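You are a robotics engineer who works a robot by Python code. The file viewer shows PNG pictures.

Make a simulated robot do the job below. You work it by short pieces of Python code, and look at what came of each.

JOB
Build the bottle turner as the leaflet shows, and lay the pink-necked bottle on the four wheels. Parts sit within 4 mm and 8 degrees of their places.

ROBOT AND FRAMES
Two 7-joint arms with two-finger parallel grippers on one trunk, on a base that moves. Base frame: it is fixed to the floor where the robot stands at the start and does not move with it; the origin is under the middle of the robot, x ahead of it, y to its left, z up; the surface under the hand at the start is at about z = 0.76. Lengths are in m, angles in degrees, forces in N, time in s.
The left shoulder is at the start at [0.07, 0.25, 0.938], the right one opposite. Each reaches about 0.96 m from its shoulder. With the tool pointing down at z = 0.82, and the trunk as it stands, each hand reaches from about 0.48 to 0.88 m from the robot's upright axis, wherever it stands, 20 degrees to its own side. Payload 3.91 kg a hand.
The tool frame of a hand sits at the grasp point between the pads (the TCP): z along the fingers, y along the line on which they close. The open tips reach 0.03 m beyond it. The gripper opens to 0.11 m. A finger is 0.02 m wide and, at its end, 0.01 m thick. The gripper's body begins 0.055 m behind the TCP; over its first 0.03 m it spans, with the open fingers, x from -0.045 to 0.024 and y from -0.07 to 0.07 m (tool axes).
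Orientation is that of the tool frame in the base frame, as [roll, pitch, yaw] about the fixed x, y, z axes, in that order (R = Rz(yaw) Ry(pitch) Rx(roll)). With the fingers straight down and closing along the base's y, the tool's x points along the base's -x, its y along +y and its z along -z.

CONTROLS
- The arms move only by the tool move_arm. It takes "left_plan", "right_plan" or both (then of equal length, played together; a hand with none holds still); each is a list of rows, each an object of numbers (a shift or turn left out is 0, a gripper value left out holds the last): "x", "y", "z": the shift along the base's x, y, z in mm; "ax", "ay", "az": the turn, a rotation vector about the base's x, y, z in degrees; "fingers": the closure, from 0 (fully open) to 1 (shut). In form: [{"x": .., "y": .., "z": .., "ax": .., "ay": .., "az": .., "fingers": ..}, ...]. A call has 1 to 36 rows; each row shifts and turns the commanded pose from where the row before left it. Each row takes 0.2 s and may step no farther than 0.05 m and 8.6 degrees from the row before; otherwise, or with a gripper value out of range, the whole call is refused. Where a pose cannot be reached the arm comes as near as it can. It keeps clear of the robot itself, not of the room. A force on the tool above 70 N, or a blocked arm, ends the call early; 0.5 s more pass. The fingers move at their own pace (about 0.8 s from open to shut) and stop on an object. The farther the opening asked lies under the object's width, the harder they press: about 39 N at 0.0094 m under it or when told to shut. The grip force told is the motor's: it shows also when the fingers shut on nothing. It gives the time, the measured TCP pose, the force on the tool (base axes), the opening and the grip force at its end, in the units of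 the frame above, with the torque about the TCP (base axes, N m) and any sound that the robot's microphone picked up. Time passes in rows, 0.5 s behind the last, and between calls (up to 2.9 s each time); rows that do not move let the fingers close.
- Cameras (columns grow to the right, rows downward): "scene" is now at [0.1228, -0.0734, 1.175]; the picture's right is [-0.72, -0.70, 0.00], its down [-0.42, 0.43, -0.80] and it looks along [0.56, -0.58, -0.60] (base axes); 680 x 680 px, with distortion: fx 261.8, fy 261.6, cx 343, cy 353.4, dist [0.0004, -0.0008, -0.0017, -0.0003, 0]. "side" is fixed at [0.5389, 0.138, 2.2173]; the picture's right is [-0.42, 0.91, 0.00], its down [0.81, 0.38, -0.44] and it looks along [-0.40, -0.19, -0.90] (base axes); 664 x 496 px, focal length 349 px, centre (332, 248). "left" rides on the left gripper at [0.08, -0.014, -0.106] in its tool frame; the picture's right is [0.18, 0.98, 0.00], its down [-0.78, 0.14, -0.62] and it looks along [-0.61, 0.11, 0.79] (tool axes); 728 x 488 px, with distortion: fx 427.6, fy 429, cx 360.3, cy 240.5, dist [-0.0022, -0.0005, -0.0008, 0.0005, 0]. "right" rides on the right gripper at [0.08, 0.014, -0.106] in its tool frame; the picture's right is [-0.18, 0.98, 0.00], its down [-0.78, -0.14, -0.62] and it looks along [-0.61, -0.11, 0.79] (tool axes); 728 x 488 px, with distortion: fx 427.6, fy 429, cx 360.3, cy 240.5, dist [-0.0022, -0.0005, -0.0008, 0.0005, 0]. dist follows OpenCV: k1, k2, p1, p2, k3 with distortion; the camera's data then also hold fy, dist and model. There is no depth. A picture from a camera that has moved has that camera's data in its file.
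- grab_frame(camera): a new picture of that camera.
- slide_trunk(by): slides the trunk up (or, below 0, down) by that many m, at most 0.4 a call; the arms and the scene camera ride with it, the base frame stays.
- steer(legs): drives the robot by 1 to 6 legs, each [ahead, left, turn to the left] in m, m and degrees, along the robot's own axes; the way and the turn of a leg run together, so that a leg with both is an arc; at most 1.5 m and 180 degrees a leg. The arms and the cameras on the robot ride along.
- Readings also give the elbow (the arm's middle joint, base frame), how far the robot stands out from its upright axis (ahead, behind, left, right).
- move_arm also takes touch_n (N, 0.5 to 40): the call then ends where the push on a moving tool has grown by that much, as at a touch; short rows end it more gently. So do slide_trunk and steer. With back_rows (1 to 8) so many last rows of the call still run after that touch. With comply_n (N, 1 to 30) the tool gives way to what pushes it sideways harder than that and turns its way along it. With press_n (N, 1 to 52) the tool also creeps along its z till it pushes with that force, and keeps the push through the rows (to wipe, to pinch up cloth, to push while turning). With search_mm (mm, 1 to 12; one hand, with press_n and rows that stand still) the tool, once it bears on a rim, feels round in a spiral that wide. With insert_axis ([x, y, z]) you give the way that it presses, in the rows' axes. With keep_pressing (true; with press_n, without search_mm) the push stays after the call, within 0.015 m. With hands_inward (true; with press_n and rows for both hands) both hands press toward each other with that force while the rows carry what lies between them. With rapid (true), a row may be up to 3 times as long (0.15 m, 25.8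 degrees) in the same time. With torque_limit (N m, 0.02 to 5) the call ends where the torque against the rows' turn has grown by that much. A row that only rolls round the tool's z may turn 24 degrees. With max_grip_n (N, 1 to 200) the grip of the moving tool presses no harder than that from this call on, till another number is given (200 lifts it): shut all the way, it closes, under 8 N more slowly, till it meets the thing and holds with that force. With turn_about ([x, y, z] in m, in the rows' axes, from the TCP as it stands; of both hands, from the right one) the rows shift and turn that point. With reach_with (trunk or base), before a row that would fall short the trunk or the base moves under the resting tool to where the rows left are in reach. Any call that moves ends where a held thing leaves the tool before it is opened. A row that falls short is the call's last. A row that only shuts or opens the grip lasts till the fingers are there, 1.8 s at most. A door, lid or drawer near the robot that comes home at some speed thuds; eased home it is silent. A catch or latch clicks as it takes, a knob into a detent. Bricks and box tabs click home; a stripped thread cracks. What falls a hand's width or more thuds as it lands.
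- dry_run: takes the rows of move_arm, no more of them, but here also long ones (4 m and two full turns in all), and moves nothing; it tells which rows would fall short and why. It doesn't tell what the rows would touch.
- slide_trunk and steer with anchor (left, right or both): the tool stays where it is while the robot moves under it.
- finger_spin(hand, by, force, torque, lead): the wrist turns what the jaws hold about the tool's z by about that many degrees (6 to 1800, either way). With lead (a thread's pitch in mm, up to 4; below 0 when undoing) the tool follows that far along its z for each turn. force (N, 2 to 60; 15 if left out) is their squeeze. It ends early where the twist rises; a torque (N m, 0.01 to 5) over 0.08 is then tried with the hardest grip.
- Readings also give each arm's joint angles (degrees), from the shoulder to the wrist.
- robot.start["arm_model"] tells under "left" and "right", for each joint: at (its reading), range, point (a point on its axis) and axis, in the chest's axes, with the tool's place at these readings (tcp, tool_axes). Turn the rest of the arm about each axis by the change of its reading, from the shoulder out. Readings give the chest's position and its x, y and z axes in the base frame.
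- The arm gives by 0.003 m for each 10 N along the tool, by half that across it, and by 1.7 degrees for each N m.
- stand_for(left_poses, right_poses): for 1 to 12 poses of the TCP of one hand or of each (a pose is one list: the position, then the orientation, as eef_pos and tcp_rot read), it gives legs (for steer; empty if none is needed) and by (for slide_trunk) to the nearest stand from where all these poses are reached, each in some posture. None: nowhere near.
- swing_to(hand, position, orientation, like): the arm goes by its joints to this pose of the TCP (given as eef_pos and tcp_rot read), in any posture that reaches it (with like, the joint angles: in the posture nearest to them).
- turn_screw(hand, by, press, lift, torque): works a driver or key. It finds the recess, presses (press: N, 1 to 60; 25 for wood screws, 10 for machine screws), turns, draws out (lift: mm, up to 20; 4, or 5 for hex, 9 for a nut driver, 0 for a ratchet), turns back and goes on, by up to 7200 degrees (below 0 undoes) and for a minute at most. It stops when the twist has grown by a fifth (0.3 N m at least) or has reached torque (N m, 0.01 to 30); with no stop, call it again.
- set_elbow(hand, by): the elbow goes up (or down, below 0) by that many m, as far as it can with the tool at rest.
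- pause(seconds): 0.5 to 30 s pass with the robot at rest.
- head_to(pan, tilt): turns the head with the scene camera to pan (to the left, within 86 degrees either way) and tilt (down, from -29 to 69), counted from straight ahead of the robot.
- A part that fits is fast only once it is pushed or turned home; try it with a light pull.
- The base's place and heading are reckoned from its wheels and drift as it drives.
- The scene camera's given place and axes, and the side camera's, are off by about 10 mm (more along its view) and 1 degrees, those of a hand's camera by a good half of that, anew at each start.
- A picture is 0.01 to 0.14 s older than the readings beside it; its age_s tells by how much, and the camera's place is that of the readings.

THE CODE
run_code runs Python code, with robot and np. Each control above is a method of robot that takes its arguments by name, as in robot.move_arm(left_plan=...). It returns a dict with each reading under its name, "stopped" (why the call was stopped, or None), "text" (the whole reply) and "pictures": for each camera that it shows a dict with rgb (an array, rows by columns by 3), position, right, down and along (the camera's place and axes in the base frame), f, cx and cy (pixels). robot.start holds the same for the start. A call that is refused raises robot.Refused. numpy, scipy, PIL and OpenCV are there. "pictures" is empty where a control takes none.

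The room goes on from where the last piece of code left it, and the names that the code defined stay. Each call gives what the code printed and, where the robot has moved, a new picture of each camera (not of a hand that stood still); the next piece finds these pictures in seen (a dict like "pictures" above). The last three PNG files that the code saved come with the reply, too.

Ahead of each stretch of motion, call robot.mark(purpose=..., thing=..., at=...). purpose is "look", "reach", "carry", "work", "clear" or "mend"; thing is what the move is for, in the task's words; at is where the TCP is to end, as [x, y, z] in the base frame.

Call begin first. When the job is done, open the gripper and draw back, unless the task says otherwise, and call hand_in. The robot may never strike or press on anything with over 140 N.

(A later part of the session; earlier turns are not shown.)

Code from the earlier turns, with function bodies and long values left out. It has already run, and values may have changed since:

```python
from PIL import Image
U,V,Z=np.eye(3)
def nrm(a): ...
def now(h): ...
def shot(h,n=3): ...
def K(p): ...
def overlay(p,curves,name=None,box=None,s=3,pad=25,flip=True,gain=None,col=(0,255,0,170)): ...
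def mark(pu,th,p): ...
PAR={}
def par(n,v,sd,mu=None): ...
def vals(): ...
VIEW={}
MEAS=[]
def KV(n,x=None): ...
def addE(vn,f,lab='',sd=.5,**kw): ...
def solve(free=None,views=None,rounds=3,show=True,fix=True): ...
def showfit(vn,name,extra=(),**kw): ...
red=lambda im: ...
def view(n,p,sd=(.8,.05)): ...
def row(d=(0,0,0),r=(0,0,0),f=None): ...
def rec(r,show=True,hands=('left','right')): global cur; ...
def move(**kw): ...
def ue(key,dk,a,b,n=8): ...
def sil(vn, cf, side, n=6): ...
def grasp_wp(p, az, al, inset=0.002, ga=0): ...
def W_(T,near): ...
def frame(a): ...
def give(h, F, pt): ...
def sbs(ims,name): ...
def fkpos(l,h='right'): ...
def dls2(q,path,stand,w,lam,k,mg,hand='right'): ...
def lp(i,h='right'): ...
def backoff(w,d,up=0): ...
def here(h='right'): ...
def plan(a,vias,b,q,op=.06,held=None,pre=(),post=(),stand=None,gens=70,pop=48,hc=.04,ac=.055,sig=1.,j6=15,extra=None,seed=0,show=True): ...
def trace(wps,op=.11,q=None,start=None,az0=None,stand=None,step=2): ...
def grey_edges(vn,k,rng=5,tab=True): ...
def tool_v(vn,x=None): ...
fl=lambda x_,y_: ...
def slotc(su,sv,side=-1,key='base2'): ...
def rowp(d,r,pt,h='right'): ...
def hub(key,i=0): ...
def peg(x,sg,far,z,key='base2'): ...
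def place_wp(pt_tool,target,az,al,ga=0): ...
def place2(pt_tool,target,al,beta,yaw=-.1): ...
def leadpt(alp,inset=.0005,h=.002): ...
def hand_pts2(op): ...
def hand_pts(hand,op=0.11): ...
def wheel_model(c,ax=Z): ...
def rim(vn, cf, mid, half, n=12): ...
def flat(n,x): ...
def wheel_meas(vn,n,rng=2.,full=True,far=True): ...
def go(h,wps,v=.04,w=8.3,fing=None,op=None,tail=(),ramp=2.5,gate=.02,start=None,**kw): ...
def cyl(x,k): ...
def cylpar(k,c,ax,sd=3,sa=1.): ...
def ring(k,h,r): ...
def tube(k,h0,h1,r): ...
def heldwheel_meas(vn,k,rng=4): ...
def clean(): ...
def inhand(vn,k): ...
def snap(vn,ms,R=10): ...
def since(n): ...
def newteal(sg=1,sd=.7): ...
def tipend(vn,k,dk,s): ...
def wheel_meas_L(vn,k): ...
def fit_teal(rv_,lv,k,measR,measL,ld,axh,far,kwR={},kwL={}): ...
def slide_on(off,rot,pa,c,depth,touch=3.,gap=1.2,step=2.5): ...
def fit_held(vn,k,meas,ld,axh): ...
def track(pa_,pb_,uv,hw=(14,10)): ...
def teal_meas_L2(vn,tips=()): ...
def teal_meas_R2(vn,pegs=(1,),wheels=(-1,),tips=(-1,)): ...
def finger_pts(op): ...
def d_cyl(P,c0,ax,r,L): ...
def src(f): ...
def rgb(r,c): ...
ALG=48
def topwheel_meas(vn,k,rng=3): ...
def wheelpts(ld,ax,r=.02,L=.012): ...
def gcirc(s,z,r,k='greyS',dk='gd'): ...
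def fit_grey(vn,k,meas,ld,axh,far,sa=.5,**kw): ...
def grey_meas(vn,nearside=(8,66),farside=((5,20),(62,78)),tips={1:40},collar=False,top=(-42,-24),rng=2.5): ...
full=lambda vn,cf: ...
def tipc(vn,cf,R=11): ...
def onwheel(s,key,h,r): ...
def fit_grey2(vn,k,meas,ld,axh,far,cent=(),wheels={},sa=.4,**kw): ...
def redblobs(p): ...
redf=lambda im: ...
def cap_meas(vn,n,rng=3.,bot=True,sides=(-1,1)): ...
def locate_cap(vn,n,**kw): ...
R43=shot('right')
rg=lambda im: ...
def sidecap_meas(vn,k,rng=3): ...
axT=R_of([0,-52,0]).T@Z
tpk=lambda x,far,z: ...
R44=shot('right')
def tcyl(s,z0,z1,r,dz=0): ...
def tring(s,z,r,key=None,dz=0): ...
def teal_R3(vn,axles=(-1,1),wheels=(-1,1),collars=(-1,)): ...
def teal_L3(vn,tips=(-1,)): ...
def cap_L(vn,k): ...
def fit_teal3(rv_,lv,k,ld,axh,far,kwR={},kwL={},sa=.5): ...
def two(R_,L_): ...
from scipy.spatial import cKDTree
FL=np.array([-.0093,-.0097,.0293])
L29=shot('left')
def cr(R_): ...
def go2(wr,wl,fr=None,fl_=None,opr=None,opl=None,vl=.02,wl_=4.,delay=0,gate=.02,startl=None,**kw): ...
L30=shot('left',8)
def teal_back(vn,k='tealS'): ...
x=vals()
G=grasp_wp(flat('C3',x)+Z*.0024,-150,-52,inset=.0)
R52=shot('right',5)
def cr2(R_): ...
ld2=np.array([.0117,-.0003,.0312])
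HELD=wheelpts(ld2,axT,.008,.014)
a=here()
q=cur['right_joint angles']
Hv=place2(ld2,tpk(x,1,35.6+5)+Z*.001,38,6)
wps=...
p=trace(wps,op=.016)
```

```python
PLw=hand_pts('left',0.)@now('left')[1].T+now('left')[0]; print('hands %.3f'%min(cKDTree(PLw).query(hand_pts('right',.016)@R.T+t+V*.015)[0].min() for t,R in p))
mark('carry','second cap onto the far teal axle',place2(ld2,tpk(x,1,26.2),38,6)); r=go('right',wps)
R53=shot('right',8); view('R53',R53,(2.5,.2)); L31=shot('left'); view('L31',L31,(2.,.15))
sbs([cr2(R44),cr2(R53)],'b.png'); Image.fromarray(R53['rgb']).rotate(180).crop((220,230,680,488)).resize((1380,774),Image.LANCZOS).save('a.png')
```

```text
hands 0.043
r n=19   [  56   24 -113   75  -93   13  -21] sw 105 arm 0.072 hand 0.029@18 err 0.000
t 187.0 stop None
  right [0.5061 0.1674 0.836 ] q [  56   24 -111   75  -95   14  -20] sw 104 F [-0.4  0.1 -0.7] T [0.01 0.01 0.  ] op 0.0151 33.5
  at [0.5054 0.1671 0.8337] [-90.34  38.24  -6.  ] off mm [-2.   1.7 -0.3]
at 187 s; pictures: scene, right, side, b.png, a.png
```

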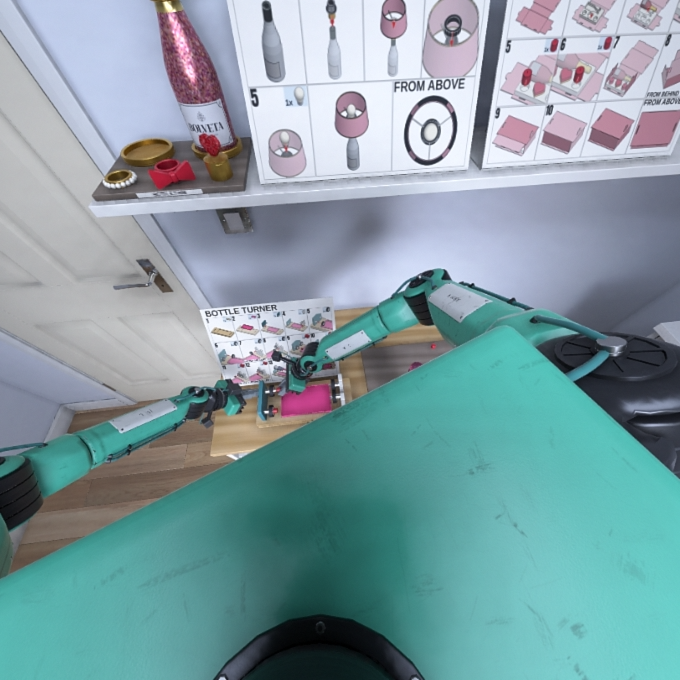

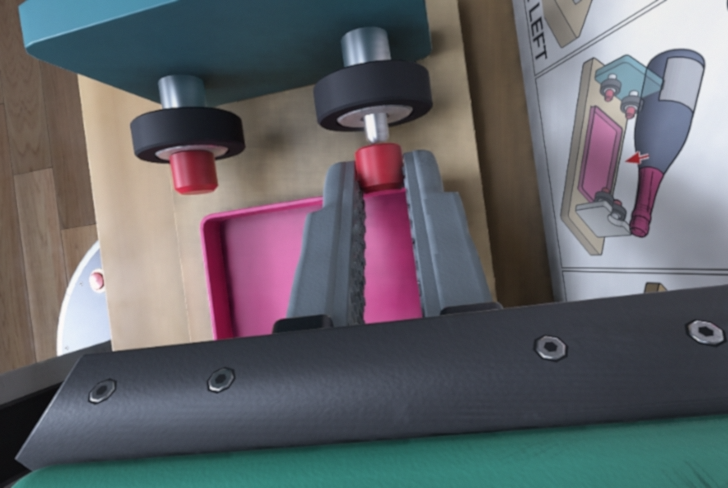

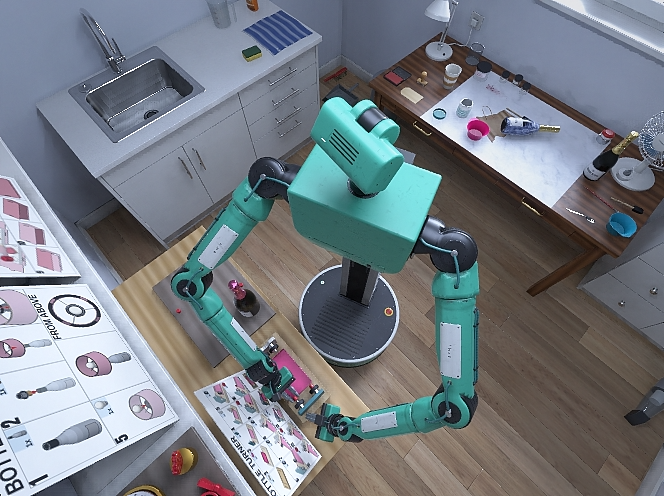

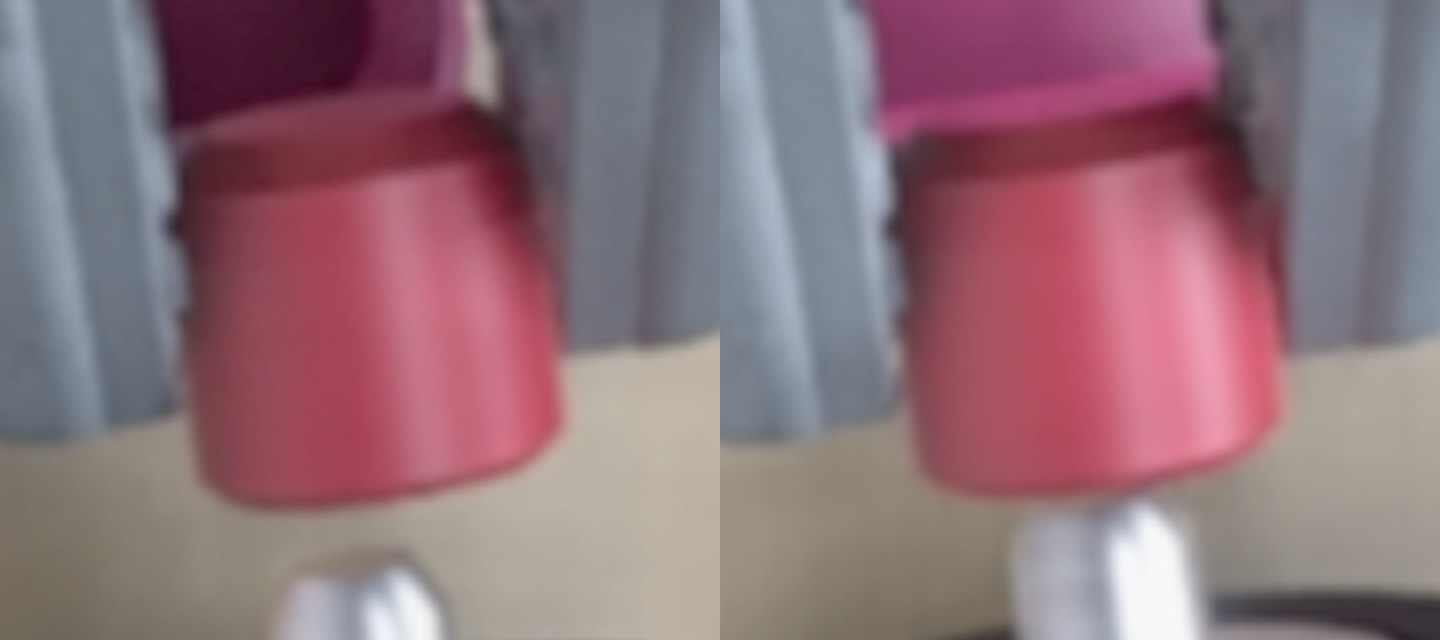

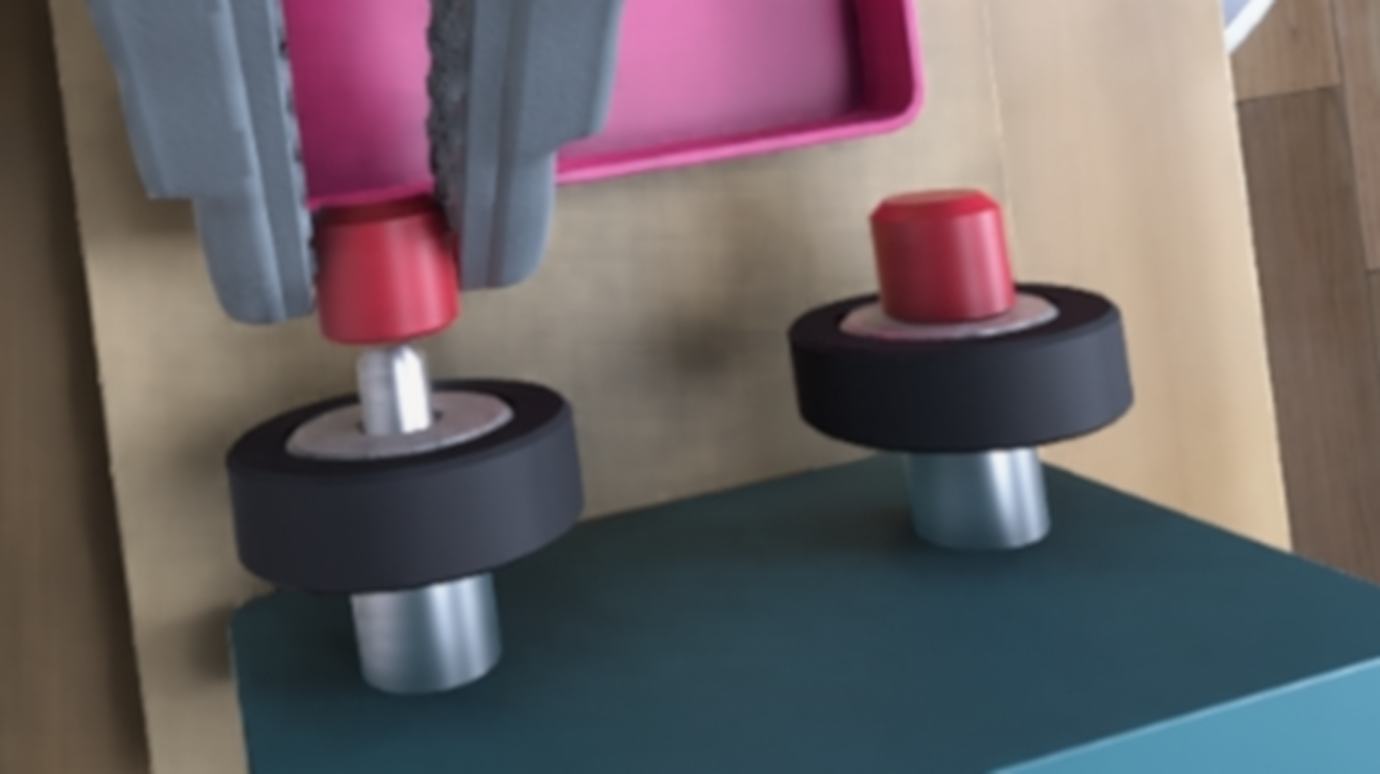

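```python
def cap_feat(vn,k):
    n=len(MEAS); addE(vn,rim(vn,ring(k,0,7.9),0,50,12),'b',rng=2.5,sd=.3,feat=rg); addE(vn,rim(vn,ring(k,12.3,7.9),0,45,12),'ch',rng=2.5,sd=.3)
    for s in (-1,1): addE(vn,sil(vn,tube(k,1.,2.2,7.9),s,5),'s',rng=2,sd=.3,feat=rg,tw=.5)
    return since(n)
res={}
for vn in ('R44','R47','R53'):
    clean(); T=tool_v(vn); cylpar('cx',T[0]+T[1]@ld2,T[1]@axT,3,.05); cap_feat(vn,'cx'); solve(free=['cx'],views=[vn],rounds=4,fix=False); res[vn]=inhand(vn,'cx')[0]; print(vn,res[vn]*1000)
clean(); newteal(); PAR['tealS'][2][3]=2.
for s in (-1,1): par('tw%d'%s,[.8],1.5)
vn='R53'; PAR['v_'+vn][0][:3]-=snap(vn,teal_R3(vn,axles=(1,),collars=(-1,1)))
addE(vn,ue('tealS','ud',lambda d:[-48,d[1],0],lambda d:[-8,d[1],0],14),'top',rng=14)
addE(vn,ue('tealS','ud',lambda d:[-d[0],10,0],lambda d:[-d[0],68,0],14),'sn',rng=6,feat=red); addE(vn,ue('tealS','ud',lambda d:[d[0],10,0],lambda d:[d[0],50,0],10),'sf',rng=3,feat=red)
solve(free=['tealS','v_'+vn,'tw1','tw-1'],views=[vn],rounds=6,fix=False); showfit(vn,'a.png',s=3.5,gain=.7,pad=15)
x=vals(); T=tool_v(vn); print(T[0],[(tpk(x,1,35.6)-T[0]-T[1]@l)*1000 for l in (ld2,res['R53'],np.array([.0117,-.0004,.0312])+res['R53']-res['R44'])],frame(x['tealS'])[1][:,2],T[1]@axT)
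```

```text
cx [432.44 191.72 822.44  -0.     0.    -0.  ] +- [0.13 0.09 0.45 0.05 0.05 0.05]
R44:b[12] -0.1/0.3; R44:ch[11] 0.1/0.1; R44:s[5] -1.8/0.1; R44:s[5] 0.2/0.1
R44 [13.3867  0.1235 28.0035]
cx [433.35 203.53 817.92   0.     0.    -0.  ] +- [0.13 0.09 0.45 0.05 0.05 0.05]
R47:b[12] -0.3/0.2; R47:ch[12] 0.1/0.1; R47:s[5] -1.0/0.2; R47:s[5] 0.3/0.1
R47 [12.6754 -0.056  29.2985]
cx [503.99 194.35 821.53   0.    -0.     0.01] +- [0.06 0.08 0.44 0.05 0.05 0.05]
R53:b[12] -0.1/0.3; R53:ch[12] 0.1/0.1; R53:s[5] -0.1/0.1; R53:s[5] 1.8/0.0
R53 [13.778  -0.2849 26.5313]
tealS [469.34 234.68 784.72   2.53  -0.02  -0.47   1.  ] +- [0.67 0.68 0.1  0.23 0.05 0.19 0.  ]
v_R53 [ 2.09  0.67 -1.39 -0.08 -0.25 -0.02] +- 
tw1 [1.42] +- [0.13]
tw-1 [1.4] +- [0.11]
R53:ax[4] -0.1/0.2; R53:ax[4] 1.2/0.1; R53:tip[3] 0.3/0.3; R53:ws[6] -0.2/0.0; R53:ws[6] 0.2/0.1; R53:hub[17] -0.3/0.4; R53:ws[6] -0.2/0.1; R53:ws[6] -0.2/0.1; R53:hub[19] -0.6/0.5; R53:sp[4] -0.2/0.3; R53:sp[4] -0.5/0.1; R53:sp[4] -0.1/0.2; R53:sp[4] -0.5/0.1; R53:top[10] -0.1/0.1; R53:sn[13] -0.0/0.3; R53:sf[8] -1.7/0.3
[0.507  0.166  0.8348] [array([ 0.1544,  2.9173, -3.4353]), array([-0.3937,  4.1748, -8.358 ]), array([ 0.5106,  3.5183, -4.8811])] [-0.0082 -0.999  -0.0441] [-0.006  -1.     -0.0035]
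at 187 s; pictures: a.png
```

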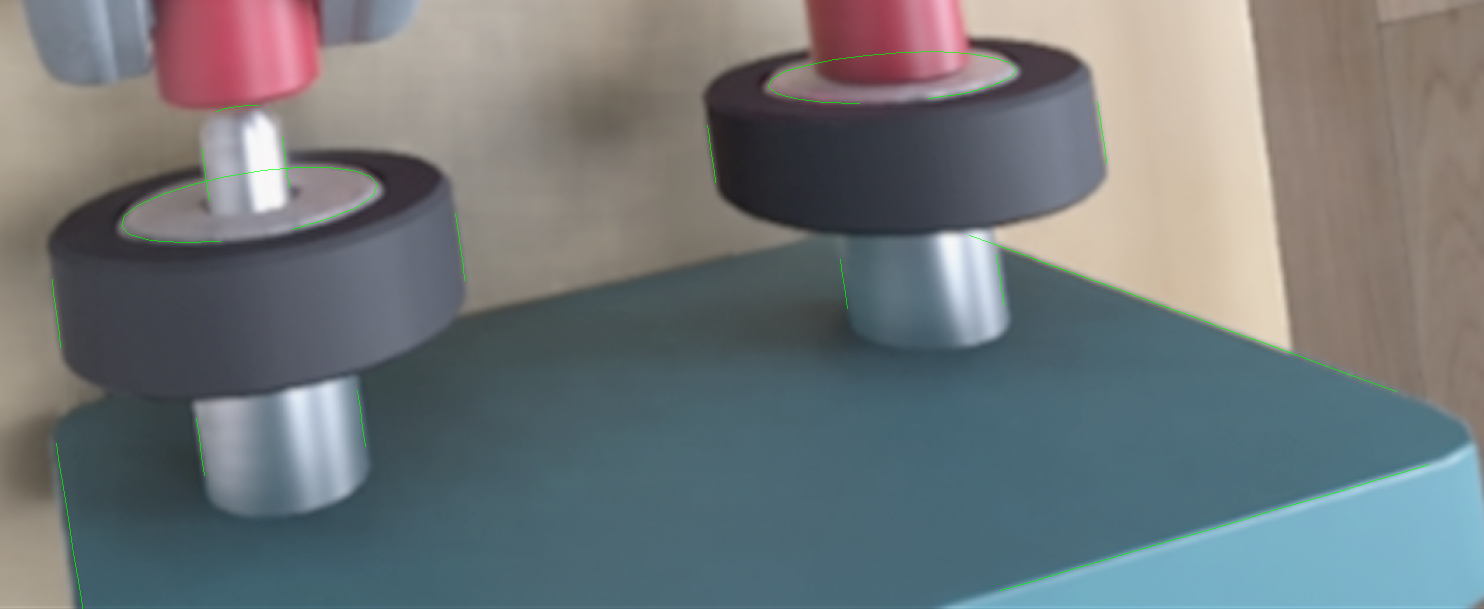

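```python
off=np.array([.4,3.3,-4.3]); c=T[0]+T[1]@ld2; pa=nrm([-.008,-1,-.044])
r=slide_on(off,np.array([.8,0,0]),pa,c,7.6,touch=5.,gap=2.0,step=1.6)
R54=shot('right',5); view('R54',R54,(2.5,.2)); L32=shot('left'); view('L32',L32,(2.,.15))
Image.fromarray(R54['rgb']).rotate(180).crop((220,230,680,488)).resize((1380,774),Image.LANCZOS).save('a.png')
print([track(L31,L32,uv)[0] for uv in [(425,95),(50,22),(480,205)]])
```

```text
t 189.4 stop stopped in row 9 (right hand): the force on the tool changed by as much as was asked; the commanded pose now lies on the row's line, as far along as the tool got
  right [0.5071 0.1741 0.83  ] q [  55   23 -110   74  -92   14  -23] sw 103 F [ 0.4 -0.8  0.3] T [-0.03 -0.01 -0.01] op 0.0151 33.5
  {'stopped in row 9 (right hand)': "the force on the tool changed by as much as was asked; the commanded pose now lies on the row's line, as far along as the tool got"}
moved [-0.1204  5.9891 -4.8752] asked [ 0.4607 10.8924 -3.9659]
[array([ 0.7722, -0.5025]), array([ 0.076 , -3.9978]), array([0.1868, 0.0526])]
at 189 s; pictures: scene, right, side, a.png
```

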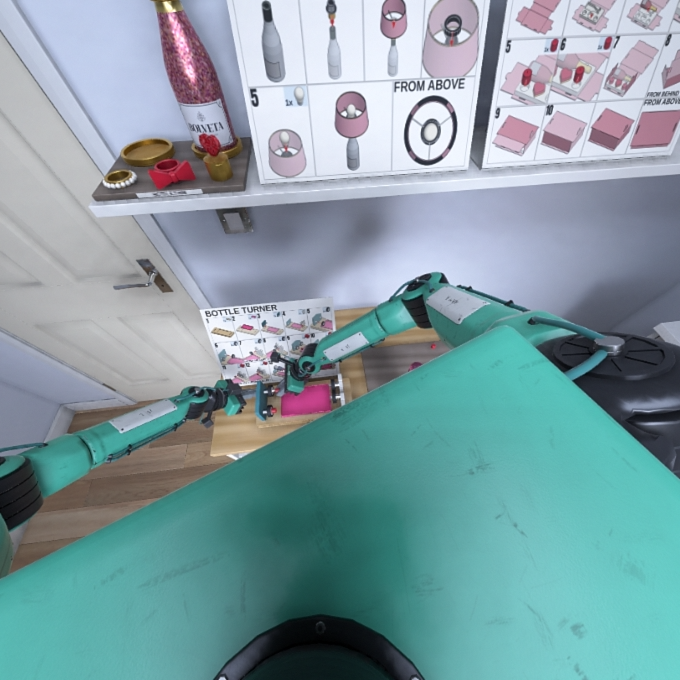

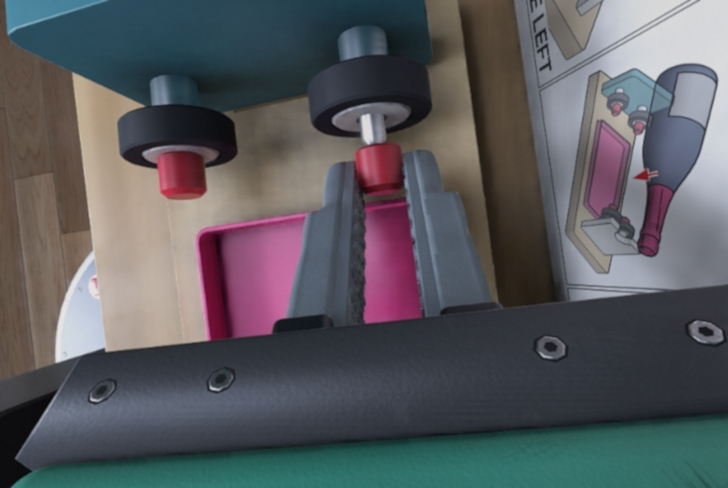

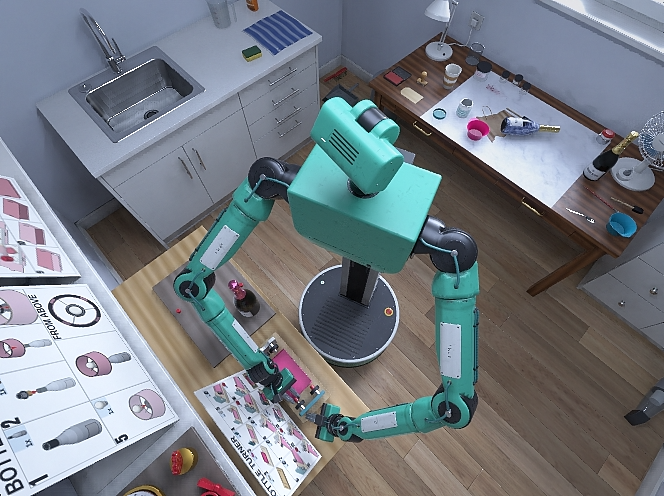

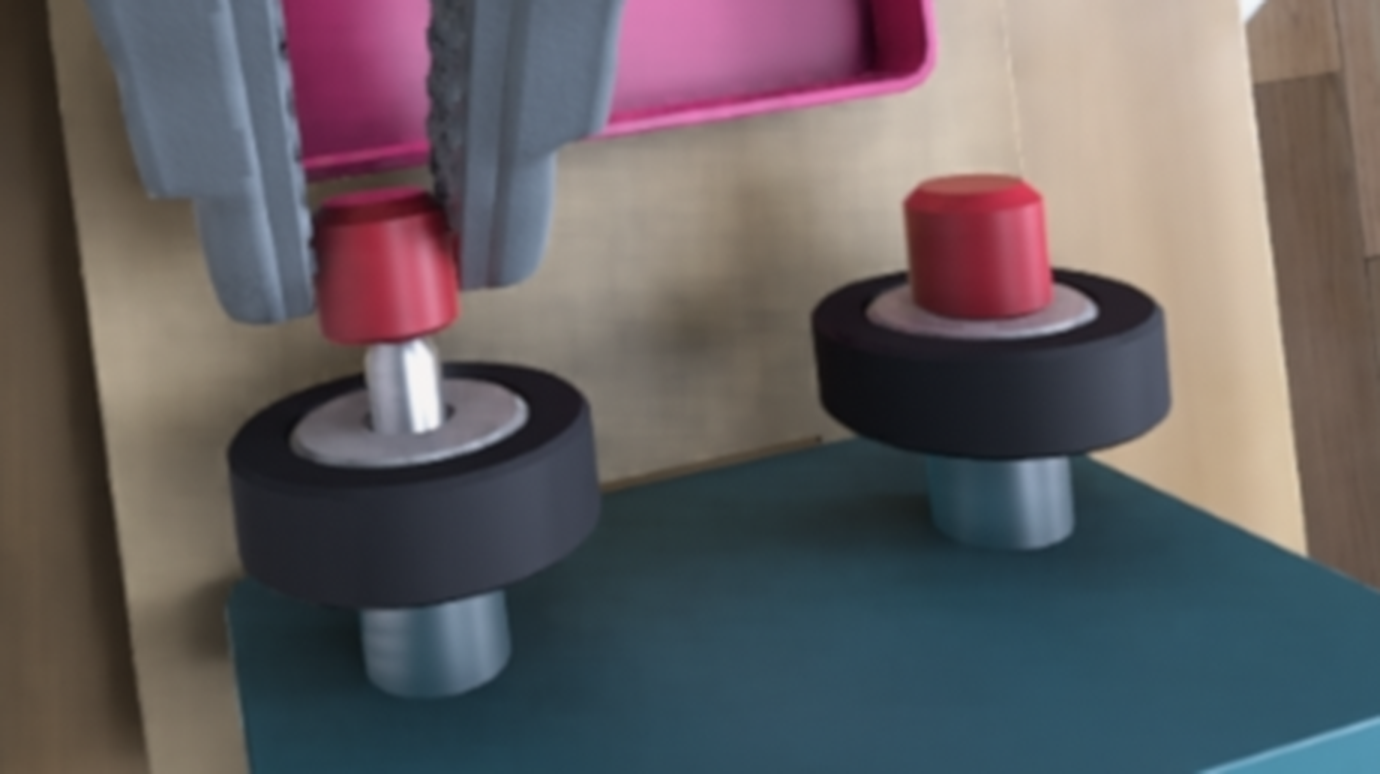

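```python
def fit_tealR(vn,tilt,top=(-48,-8),axles=(1,)):
    clean(); PAR['tealS'][0][3]=tilt; newteal(); PAR['tealS'][2][3]=2.; PAR['tealS'][2][2]=.3
    for s in (-1,1): par('tw%d'%s,[1.2],1.)
    PAR['v_'+vn][0][:3]-=snap(vn,teal_R3(vn,axles=axles,collars=(-1,1))); MEAS[:]=[m for m in MEAS if m.get('done') or m['lab']!='tip']
    addE(vn,ue('tealS','ud',lambda d:[top[0],d[1],0],lambda d:[top[1],d[1],0],14),'top',rng=8)
    addE(vn,ue('tealS','ud',lambda d:[-d[0],20,0],lambda d:[-d[0],68,0],14),'sn',rng=6,feat=red)
    for s in (-1,1): addE(vn,rim(vn,tring(s,0,8),0,60,8),'cb',rng=3)
    solve(free=['tealS','v_'+vn,'tw1','tw-1'],views=[vn],rounds=6,fix=False); showfit(vn,'a.png',s=3.5,gain=.7,pad=15)
    x=vals(); T=tool_v(vn); tip=tpk(x,1,35.6); print('tool',T[0],'tip',tip,'tip in tool',T[1].T@(tip-T[0])*1000); return T,tip
ld2b=np.array([.0117,-.0004,.0312])+.001*nrm([.068,.014,-.137])+.00045*axT; print(ld2b)
T53,tip53=fit_tealR('R53',2.5); print((tip53-T53[0]-T53[1]@ld2b)*1000)
T,tip=fit_tealR('R54',-2.5,top=(-50,-36)); print((tip-T[0]-T[1]@ld2b)*1000,'old tip rel now',(tip53-T[0]-T[1]@ld2b)*1000)
```

```text
[ 0.0118 -0.0003  0.03  ]
tealS [469.19 234.78 784.7    2.71  -0.01  -0.35   1.  ] +- [0.67 0.68 0.3  0.22 0.05 0.19 0.  ]
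v_R53 [ 1.7   1.12 -1.55 -0.03 -0.13  0.04] +- 
tw1 [1.74] +- [0.12]
tw-1 [1.54] +- [0.1]
R53:ax[4] -0.1/0.2; R53:ax[4] 1.2/0.2; R53:ws[6] -0.1/0.1; R53:ws[6] 0.1/0.1; R53:hub[17] -0.4/0.4; R53:ws[6] 0.1/0.1; R53:ws[6] -0.2/0.1; R53:hub[19] -0.6/0.5; R53:sp[4] -0.0/0.3; R53:sp[4] -0.4/0.1; R53:sp[4] 0.2/0.2; R53:sp[4] -0.2/0.1; R53:top[12] -0.1/0.0; R53:sn[14] -0.1/0.2; R53:cb[8] 0.1/0.2; R53:cb[8] -0.1/0.1
tool [0.5069 0.1657 0.835 ] tip [0.5051 0.1975 0.8141] tip in tool [12.0128  0.2016 36.1885]
[ 0.0322  3.9859 -4.7263]
tealS [469.15 234.97 784.72  -1.93  -0.01  -0.18   1.  ] +- [0.67 0.68 0.3  0.23 0.05 0.19 0.  ]
v_R54 [ 0.57  2.34 -0.48 -0.06 -0.12  0.05] +- 
tw1 [1.56] +- [0.13]
tw-1 [1.45] +- [0.11]
R54:ax[4] -0.2/0.3; R54:ax[4] 1.3/0.1; R54:ws[6] -0.2/0.1; R54:ws[6] 0.1/0.1; R54:hub[16] -0.7/0.5; R54:ws[6] 0.2/0.1; R54:ws[6] -0.1/0.1; R54:hub[18] -0.9/0.4; R54:sp[4] 0.2/0.1; R54:sp[4] -0.7/0.1; R54:sp[4] -0.1/0.2; R54:sp[4] -0.3/0.1; R54:top[14] -0.1/0.2; R54:sn[14] -0.2/0.2; R54:cb[7] -0.1/0.3; R54:cb[8] 0.0/0.1
tool [0.5071 0.1708 0.8298] tip [0.5052 0.2003 0.817 ] tip in tool [14.9791 -0.6628 28.6081]
[-0.0123  1.6039  3.124 ] old tip rel now [-0.0902 -1.1948  0.2041]
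at 189 s; pictures: a.png
```

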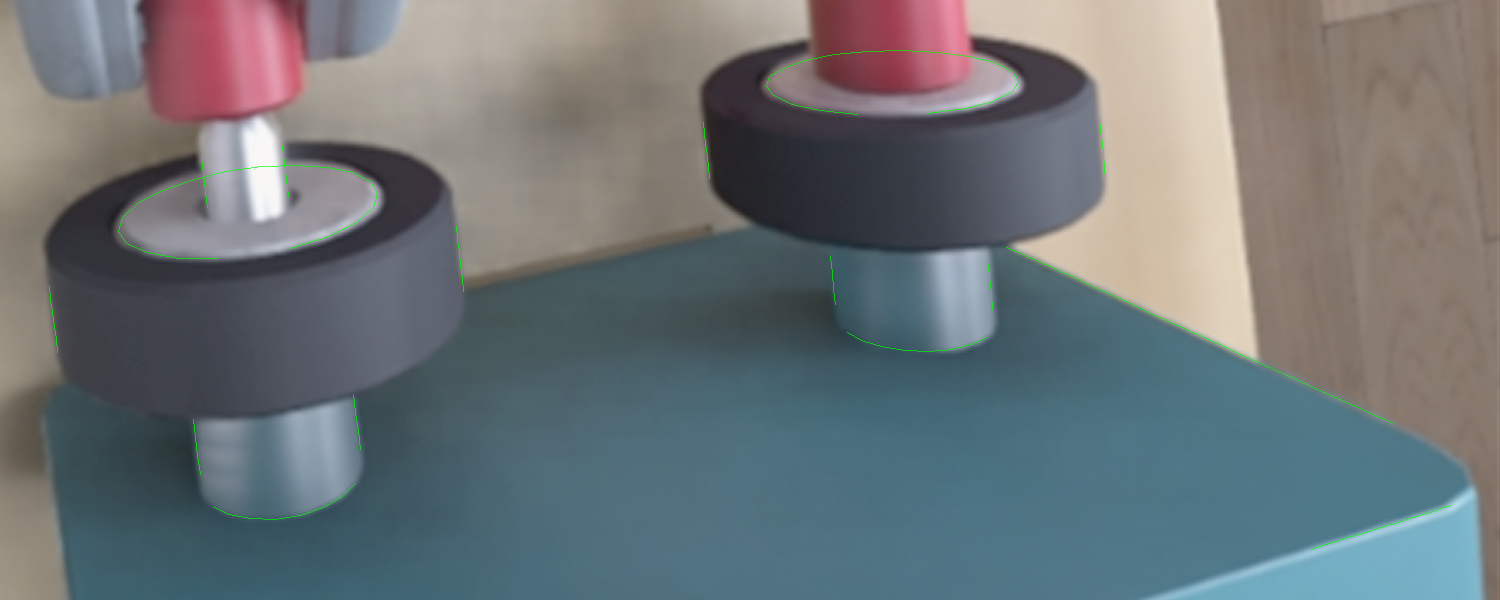

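```python
mark('mend','second cap onto the far teal axle',T[0]+np.array([0,.007,.0026]))
p0=fkpos(cur); r=move(right_plan=[row([-.1,-1.5,1.2]),row([-.1,-1.2,1.5]),row([0,.8,0])]+[row([0,1.5,0])]*6,touch_n=5.); print((fkpos(cur)-p0)*1000)
R55=shot('right',5); view('R55',R55,(2.5,.2))
T,tip=fit_tealR('R55',0,top=(-50,-30),axles=()); print((tip-T[0]-T[1]@ld2b)*1000)
```

```text
t 191.5 stop None
  right [0.5074 0.1801 0.8324] q [  55   22 -110   73  -93   15  -22] sw 103 F [-0.3 -2.7  1.2] T [-0.03 -0.04  0.03] op 0.0151 33.3
[1.1246 6.6769 3.2175]
tealS [469.16 235.17 784.71   0.18  -0.01  -0.02   1.  ] +- [0.67 0.68 0.3  0.22 0.05 0.19 0.  ]
v_R55 [ 0.06  2.56 -0.9  -0.07 -0.2   0.03] +- 
tw1 [1.58] +- [0.12]
tw-1 [1.56] +- [0.1]
R55:ws[6] -0.1/0.1; R55:ws[6] 0.0/0.0; R55:hub[17] -0.6/0.4; R55:ws[6] 0.1/0.1; R55:ws[6] -0.0/0.0; R55:hub[16] -0.6/0.4; R55:sp[4] 0.2/0.4; R55:sp[4] -0.4/0.1; R55:sp[4] 0.2/0.2; R55:sp[4] -0.1/0.1; R55:top[14] -0.1/0.1; R55:sn[14] -0.1/0.2; R55:cb[8] 0.1/0.3; R55:cb[8] -0.1/0.1
tool [0.5073 0.1779 0.8332] tip [0.5053 0.1995 0.8157] tip in tool [ 5.8953 -0.2595 27.2467]
[-0.1394 -6.3426 -1.4939]
at 192 s; pictures: scene, right, side, a.png
```

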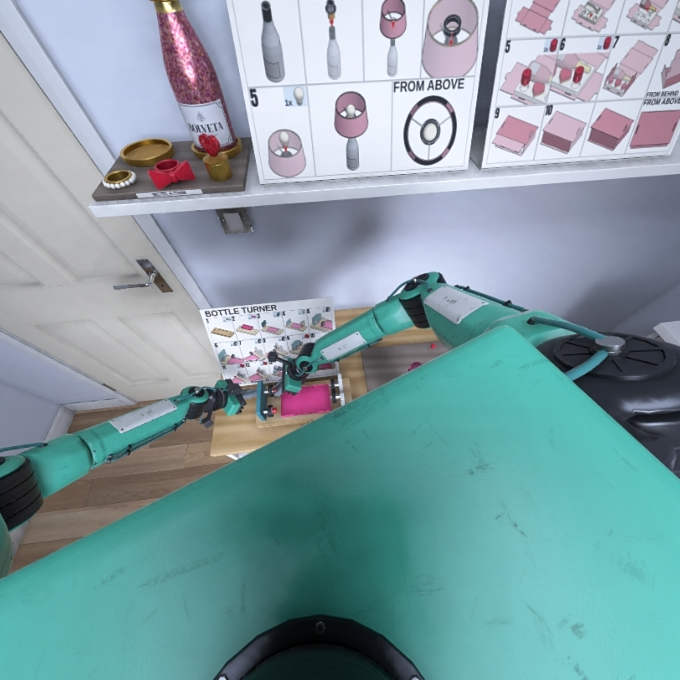

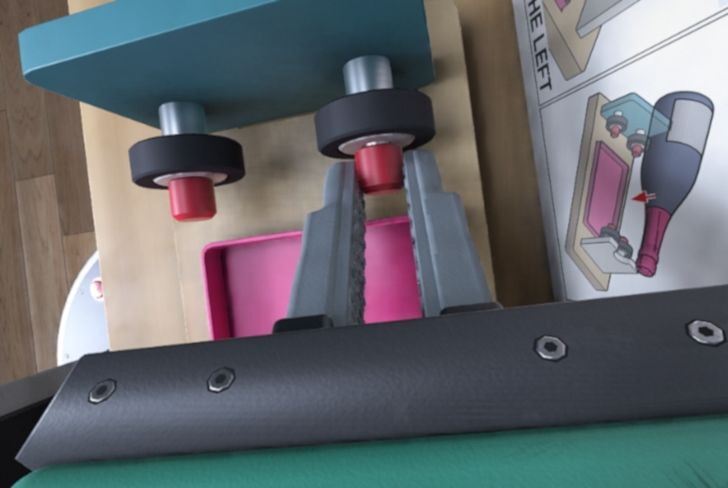

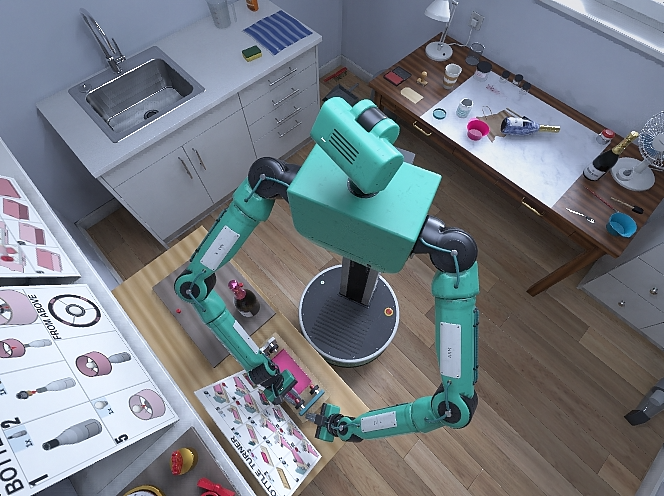

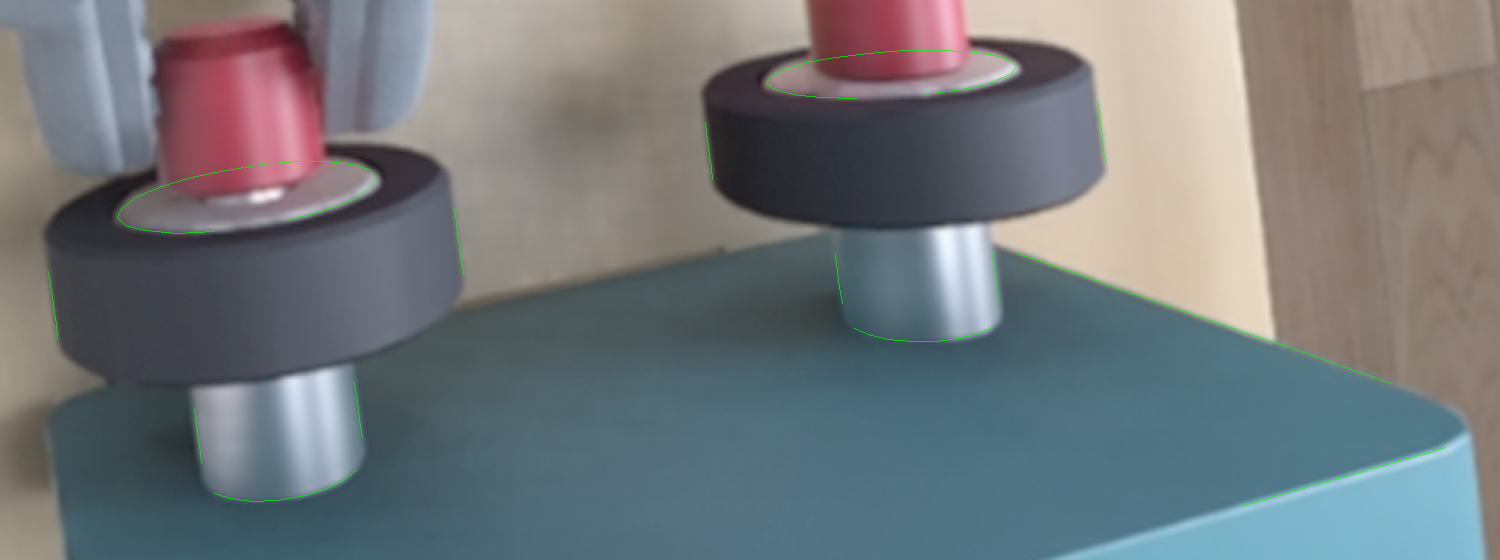

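```python
x=vals(); TL=tool_v('L30'); gap=(TL[0]+TL[1]@FL-tpk(x,1,-12))*1000; print(gap)
dL,rL=give('left',[0,-24,0],tpk(x,1,-12)); dL=dL*1.35; dR=np.array([0,7.0,-1.2]); rR=np.array([.6,0,0]); n=6; g0=gap[1]+1.0
RP=[row()]*2+[row(dR/n,rR/n)]*n+[row()]*2; LP=[row([0,-g0/2,0])]*2+[row(dL/n,rL/n)]*n+[row()]*2
mark('work','press the second cap home',now('right')[0]+V*.002)
p0=fkpos(cur); p1=fkpos(cur,'left'); r=move(right_plan=RP,left_plan=LP,touch_n=36.); print((fkpos(cur)-p0)*1000,(fkpos(cur,'left')-p1)*1000)
R56=shot('right'); view('R56',R56,(2.5,.2))
sbs([cr(R55),cr(R56)],'a.png'); print([track(R55,R56,uv)[0] for uv in [(375,95),(190,140),(215,250),(380,180)]])
```

```text
[-0.0261  4.9953 -1.1259]
t 193.9 stop None
  left [0.5006 0.2735 0.8298] q [  55   26 -111   66  -35   18   87] sw 106 F [-2.8 11.7  3.9] T [ 0.07 -0.01  0.  ] op 0.0 28.8
  right [0.507  0.1801 0.833 ] q [  55   22 -110   73  -92   14  -23] sw 102 F [  0.1 -14.6   4.9] T [-0.19  0.02  0.06] op 0.0151 33.2
  {'heard': 'snap'}
[-1.1098  1.3834  0.963 ] [ 0.6892 -7.5775  0.795 ]
[array([0.9648, 3.6097]), array([0.7007, 2.4084]), array([-0.6891,  2.4017]), array([ 0.0737, -0.061 ])]
at 194 s; pictures: scene, left, side, a.png
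```

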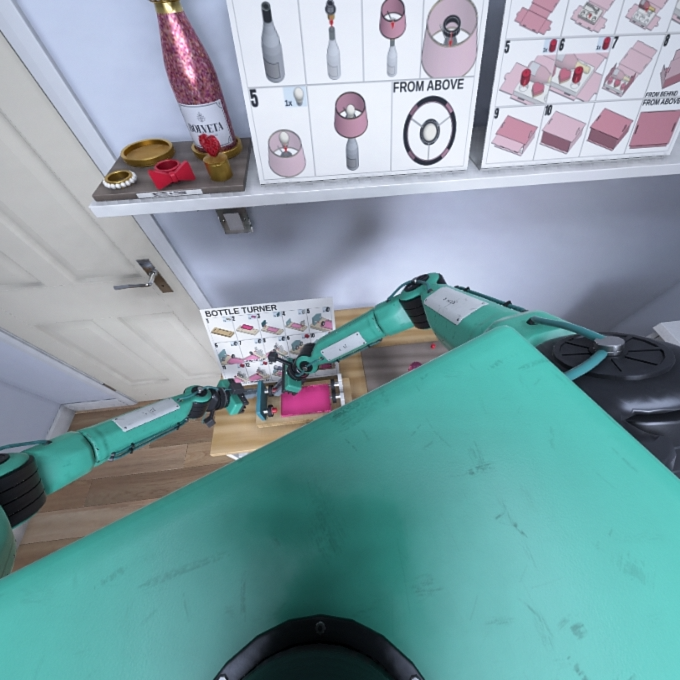

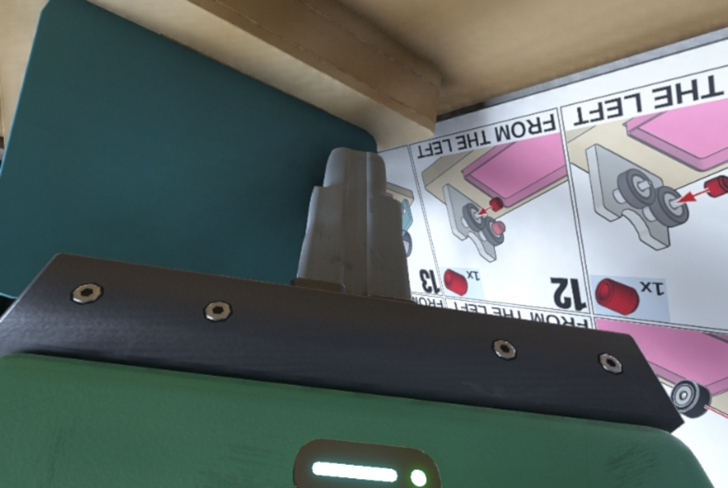

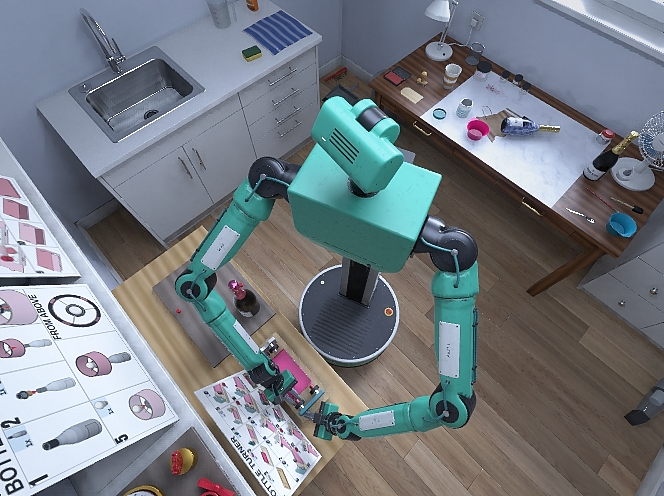

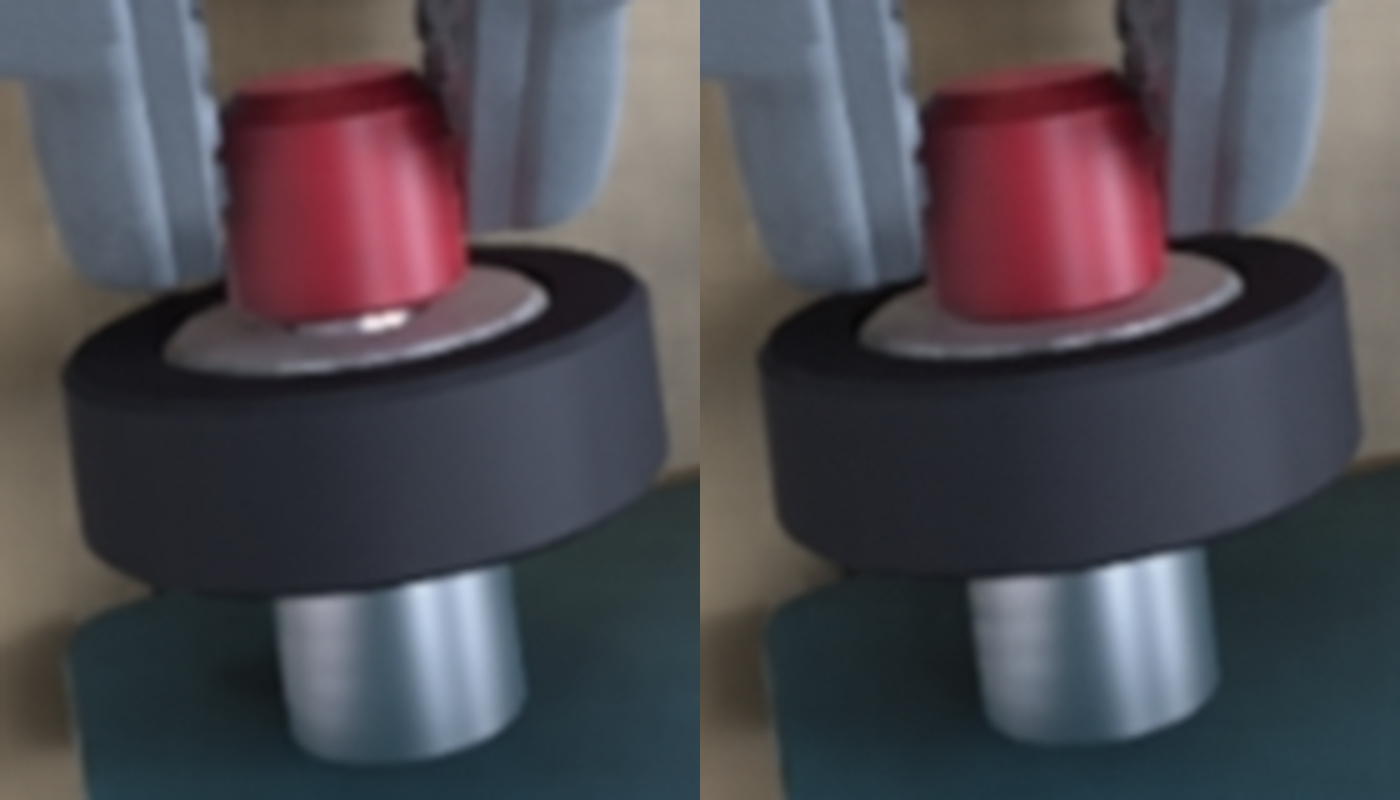

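```python
mark('work','try the second cap with a light pull',now('right')[0]-V*.001)
n=4; RP=[row(np.array([0,-7.0,1.2])/n,-rR/n)]*n+[row([0,-1.2,0])]*2+[row()]*2; LP=[row(-dL/n,-rL/n)]*n+[row([0,2.5,0])]*2+[row()]*2
p0=fkpos(cur); r=move(right_plan=RP,left_plan=LP); print((fkpos(cur)-p0)*1000)
R57=shot('right'); view('R57',R57,(2.5,.2)); print([track(R56,R57,uv)[0] for uv in [(375,99),(190,142),(215,252),(380,180)]])
T,tip=fit_tealR('R57',0,top=(-50,-20),axles=())
HELD=None; x=vals(); a=here(); q=cur['right_joint angles']
G=grasp_wp(flat('C4',x)+Z*.0028,-120,ALG,inset=.0); H=backoff(G,.02,.03)
wps,qe=plan(a,[[.52,.05,.92,-95,33,0],[.57,-.15,.93,-100,30,0],[.60,-.32,.89,-110,40,0]],H,q,op=.03,pre=[backoff(a,.02,.004)],j6=20,gens=100)
p=trace(wps,op=.03)
```

```text
t 196.5 stop None
  left [0.5007 0.2795 0.8309] q [  56   27 -111   67  -35   18   87] sw 107 F [ 0.1  0.1 -0. ] T [0.   0.02 0.05] op 0.0 28.5
  right [0.5066 0.1788 0.8346] q [  55   23 -110   74  -93   14  -22] sw 103 F [ 0.2  1.7 -1.2] T [-0.   -0.02  0.  ] op 0.0151 33.3
[-0.3278 -3.6457 -1.7339]
[array([0.4615, 0.938 ]), array([ 0.8177, -0.3204]), array([ 0.8044, -3.4617]), array([ 0.0088, -0.0089])]
tealS [469.03 235.29 784.7    1.58  -0.02  -0.42   1.  ] +- [0.67 0.68 0.3  0.22 0.05 0.19 0.  ]
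v_R57 [ 1.26  1.3  -1.86 -0.09 -0.25 -0.09] +- 
tw1 [1.54] +- [0.12]
tw-1 [1.6] +- [0.1]
R57:ws[6] -0.1/0.0; R57:ws[6] 0.1/0.1; R57:hub[17] -0.4/0.4; R57:ws[6] 0.2/0.1; R57:ws[6] -0.2/0.1; R57:hub[16] -0.6/0.4; R57:sp[4] -0.0/0.1; R57:sp[3] -0.4/0.0; R57:sp[4] 0.2/0.1; R57:sp[4] -0.1/0.1; R57:top[14] -0.1/0.1; R57:sn[14] -0.2/0.2; R57:cb[8] 0.2/0.2; R57:cb[8] -0.0/0.1
tool [0.5069 0.1778 0.8331] tip [0.5049 0.1986 0.8148] tip in tool [ 4.5877 -0.1691 27.3775]
len 19.1 bend 0.1 bottle 0.051 leaf 0.028 {} arm [0.056 0.056 0.051] err 0.000 dq 8 j3min -113
   end [   4.   64.  -49.   55.  -13.   43. -123.] sw 102
   end [   5.   65.  -50.   55.  -12.   42. -123.] sw 103
   end [   3.   64.  -47.   55.  -15.   43. -122.] sw 101
cost 21.0
[[   0.508    0.167    0.851  -90.154   39.083   -5.747]
 [   0.564   -0.046    0.913  -98.805   41.263   -4.225]
 [   0.594   -0.213    0.883 -105.492   43.512   -2.879]
 [   0.612   -0.344    0.859 -113.593   45.988   -1.276]
 [   0.622   -0.432    0.843 -120.      48.       0.   ]]
r n=19   [   4   64  -49   55  -13   42 -123] sw 103 arm 0.056 hand 0.034@0 err 0.000
0 [0.51 0.17 0.84] [  56   24 -111   77  -97   14  -17  104] 0.073
2 [0.52 0.11 0.88] [  60   34 -112   86 -102   14  -13  105] 0.072
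4 [0.54 0.04 0.9 ] [  62   44 -113   93  -97   11  -18  108] 0.063
6 [ 0.56 -0.03  0.91] [  60   53 -111   95  -80   11  -39  108] 0.056
8 [ 0.58 -0.1   0.91] [ 47  62 -96  93 -63  15 -62 103] 0.063
10 [ 0.59 -0.18  0.89] [ 33  66 -80  88 -48  20 -83 101] 0.098
12 [ 0.6  -0.25  0.88] [  20   68  -68   81  -34   26 -100  101] 0.146
14 [ 0.61 -0.33  0.86] [  11   68  -58   72  -23   32 -112  102] 0.197
16 [ 0.62 -0.4   0.85] [   5   66  -51   61  -15   39 -121  103] 0.240
18 [ 0.62 -0.43  0.84] [   4   64  -49   55  -13   42 -123  103] 0.250
at 197 s; pictures: scene, left, side, a.png
```

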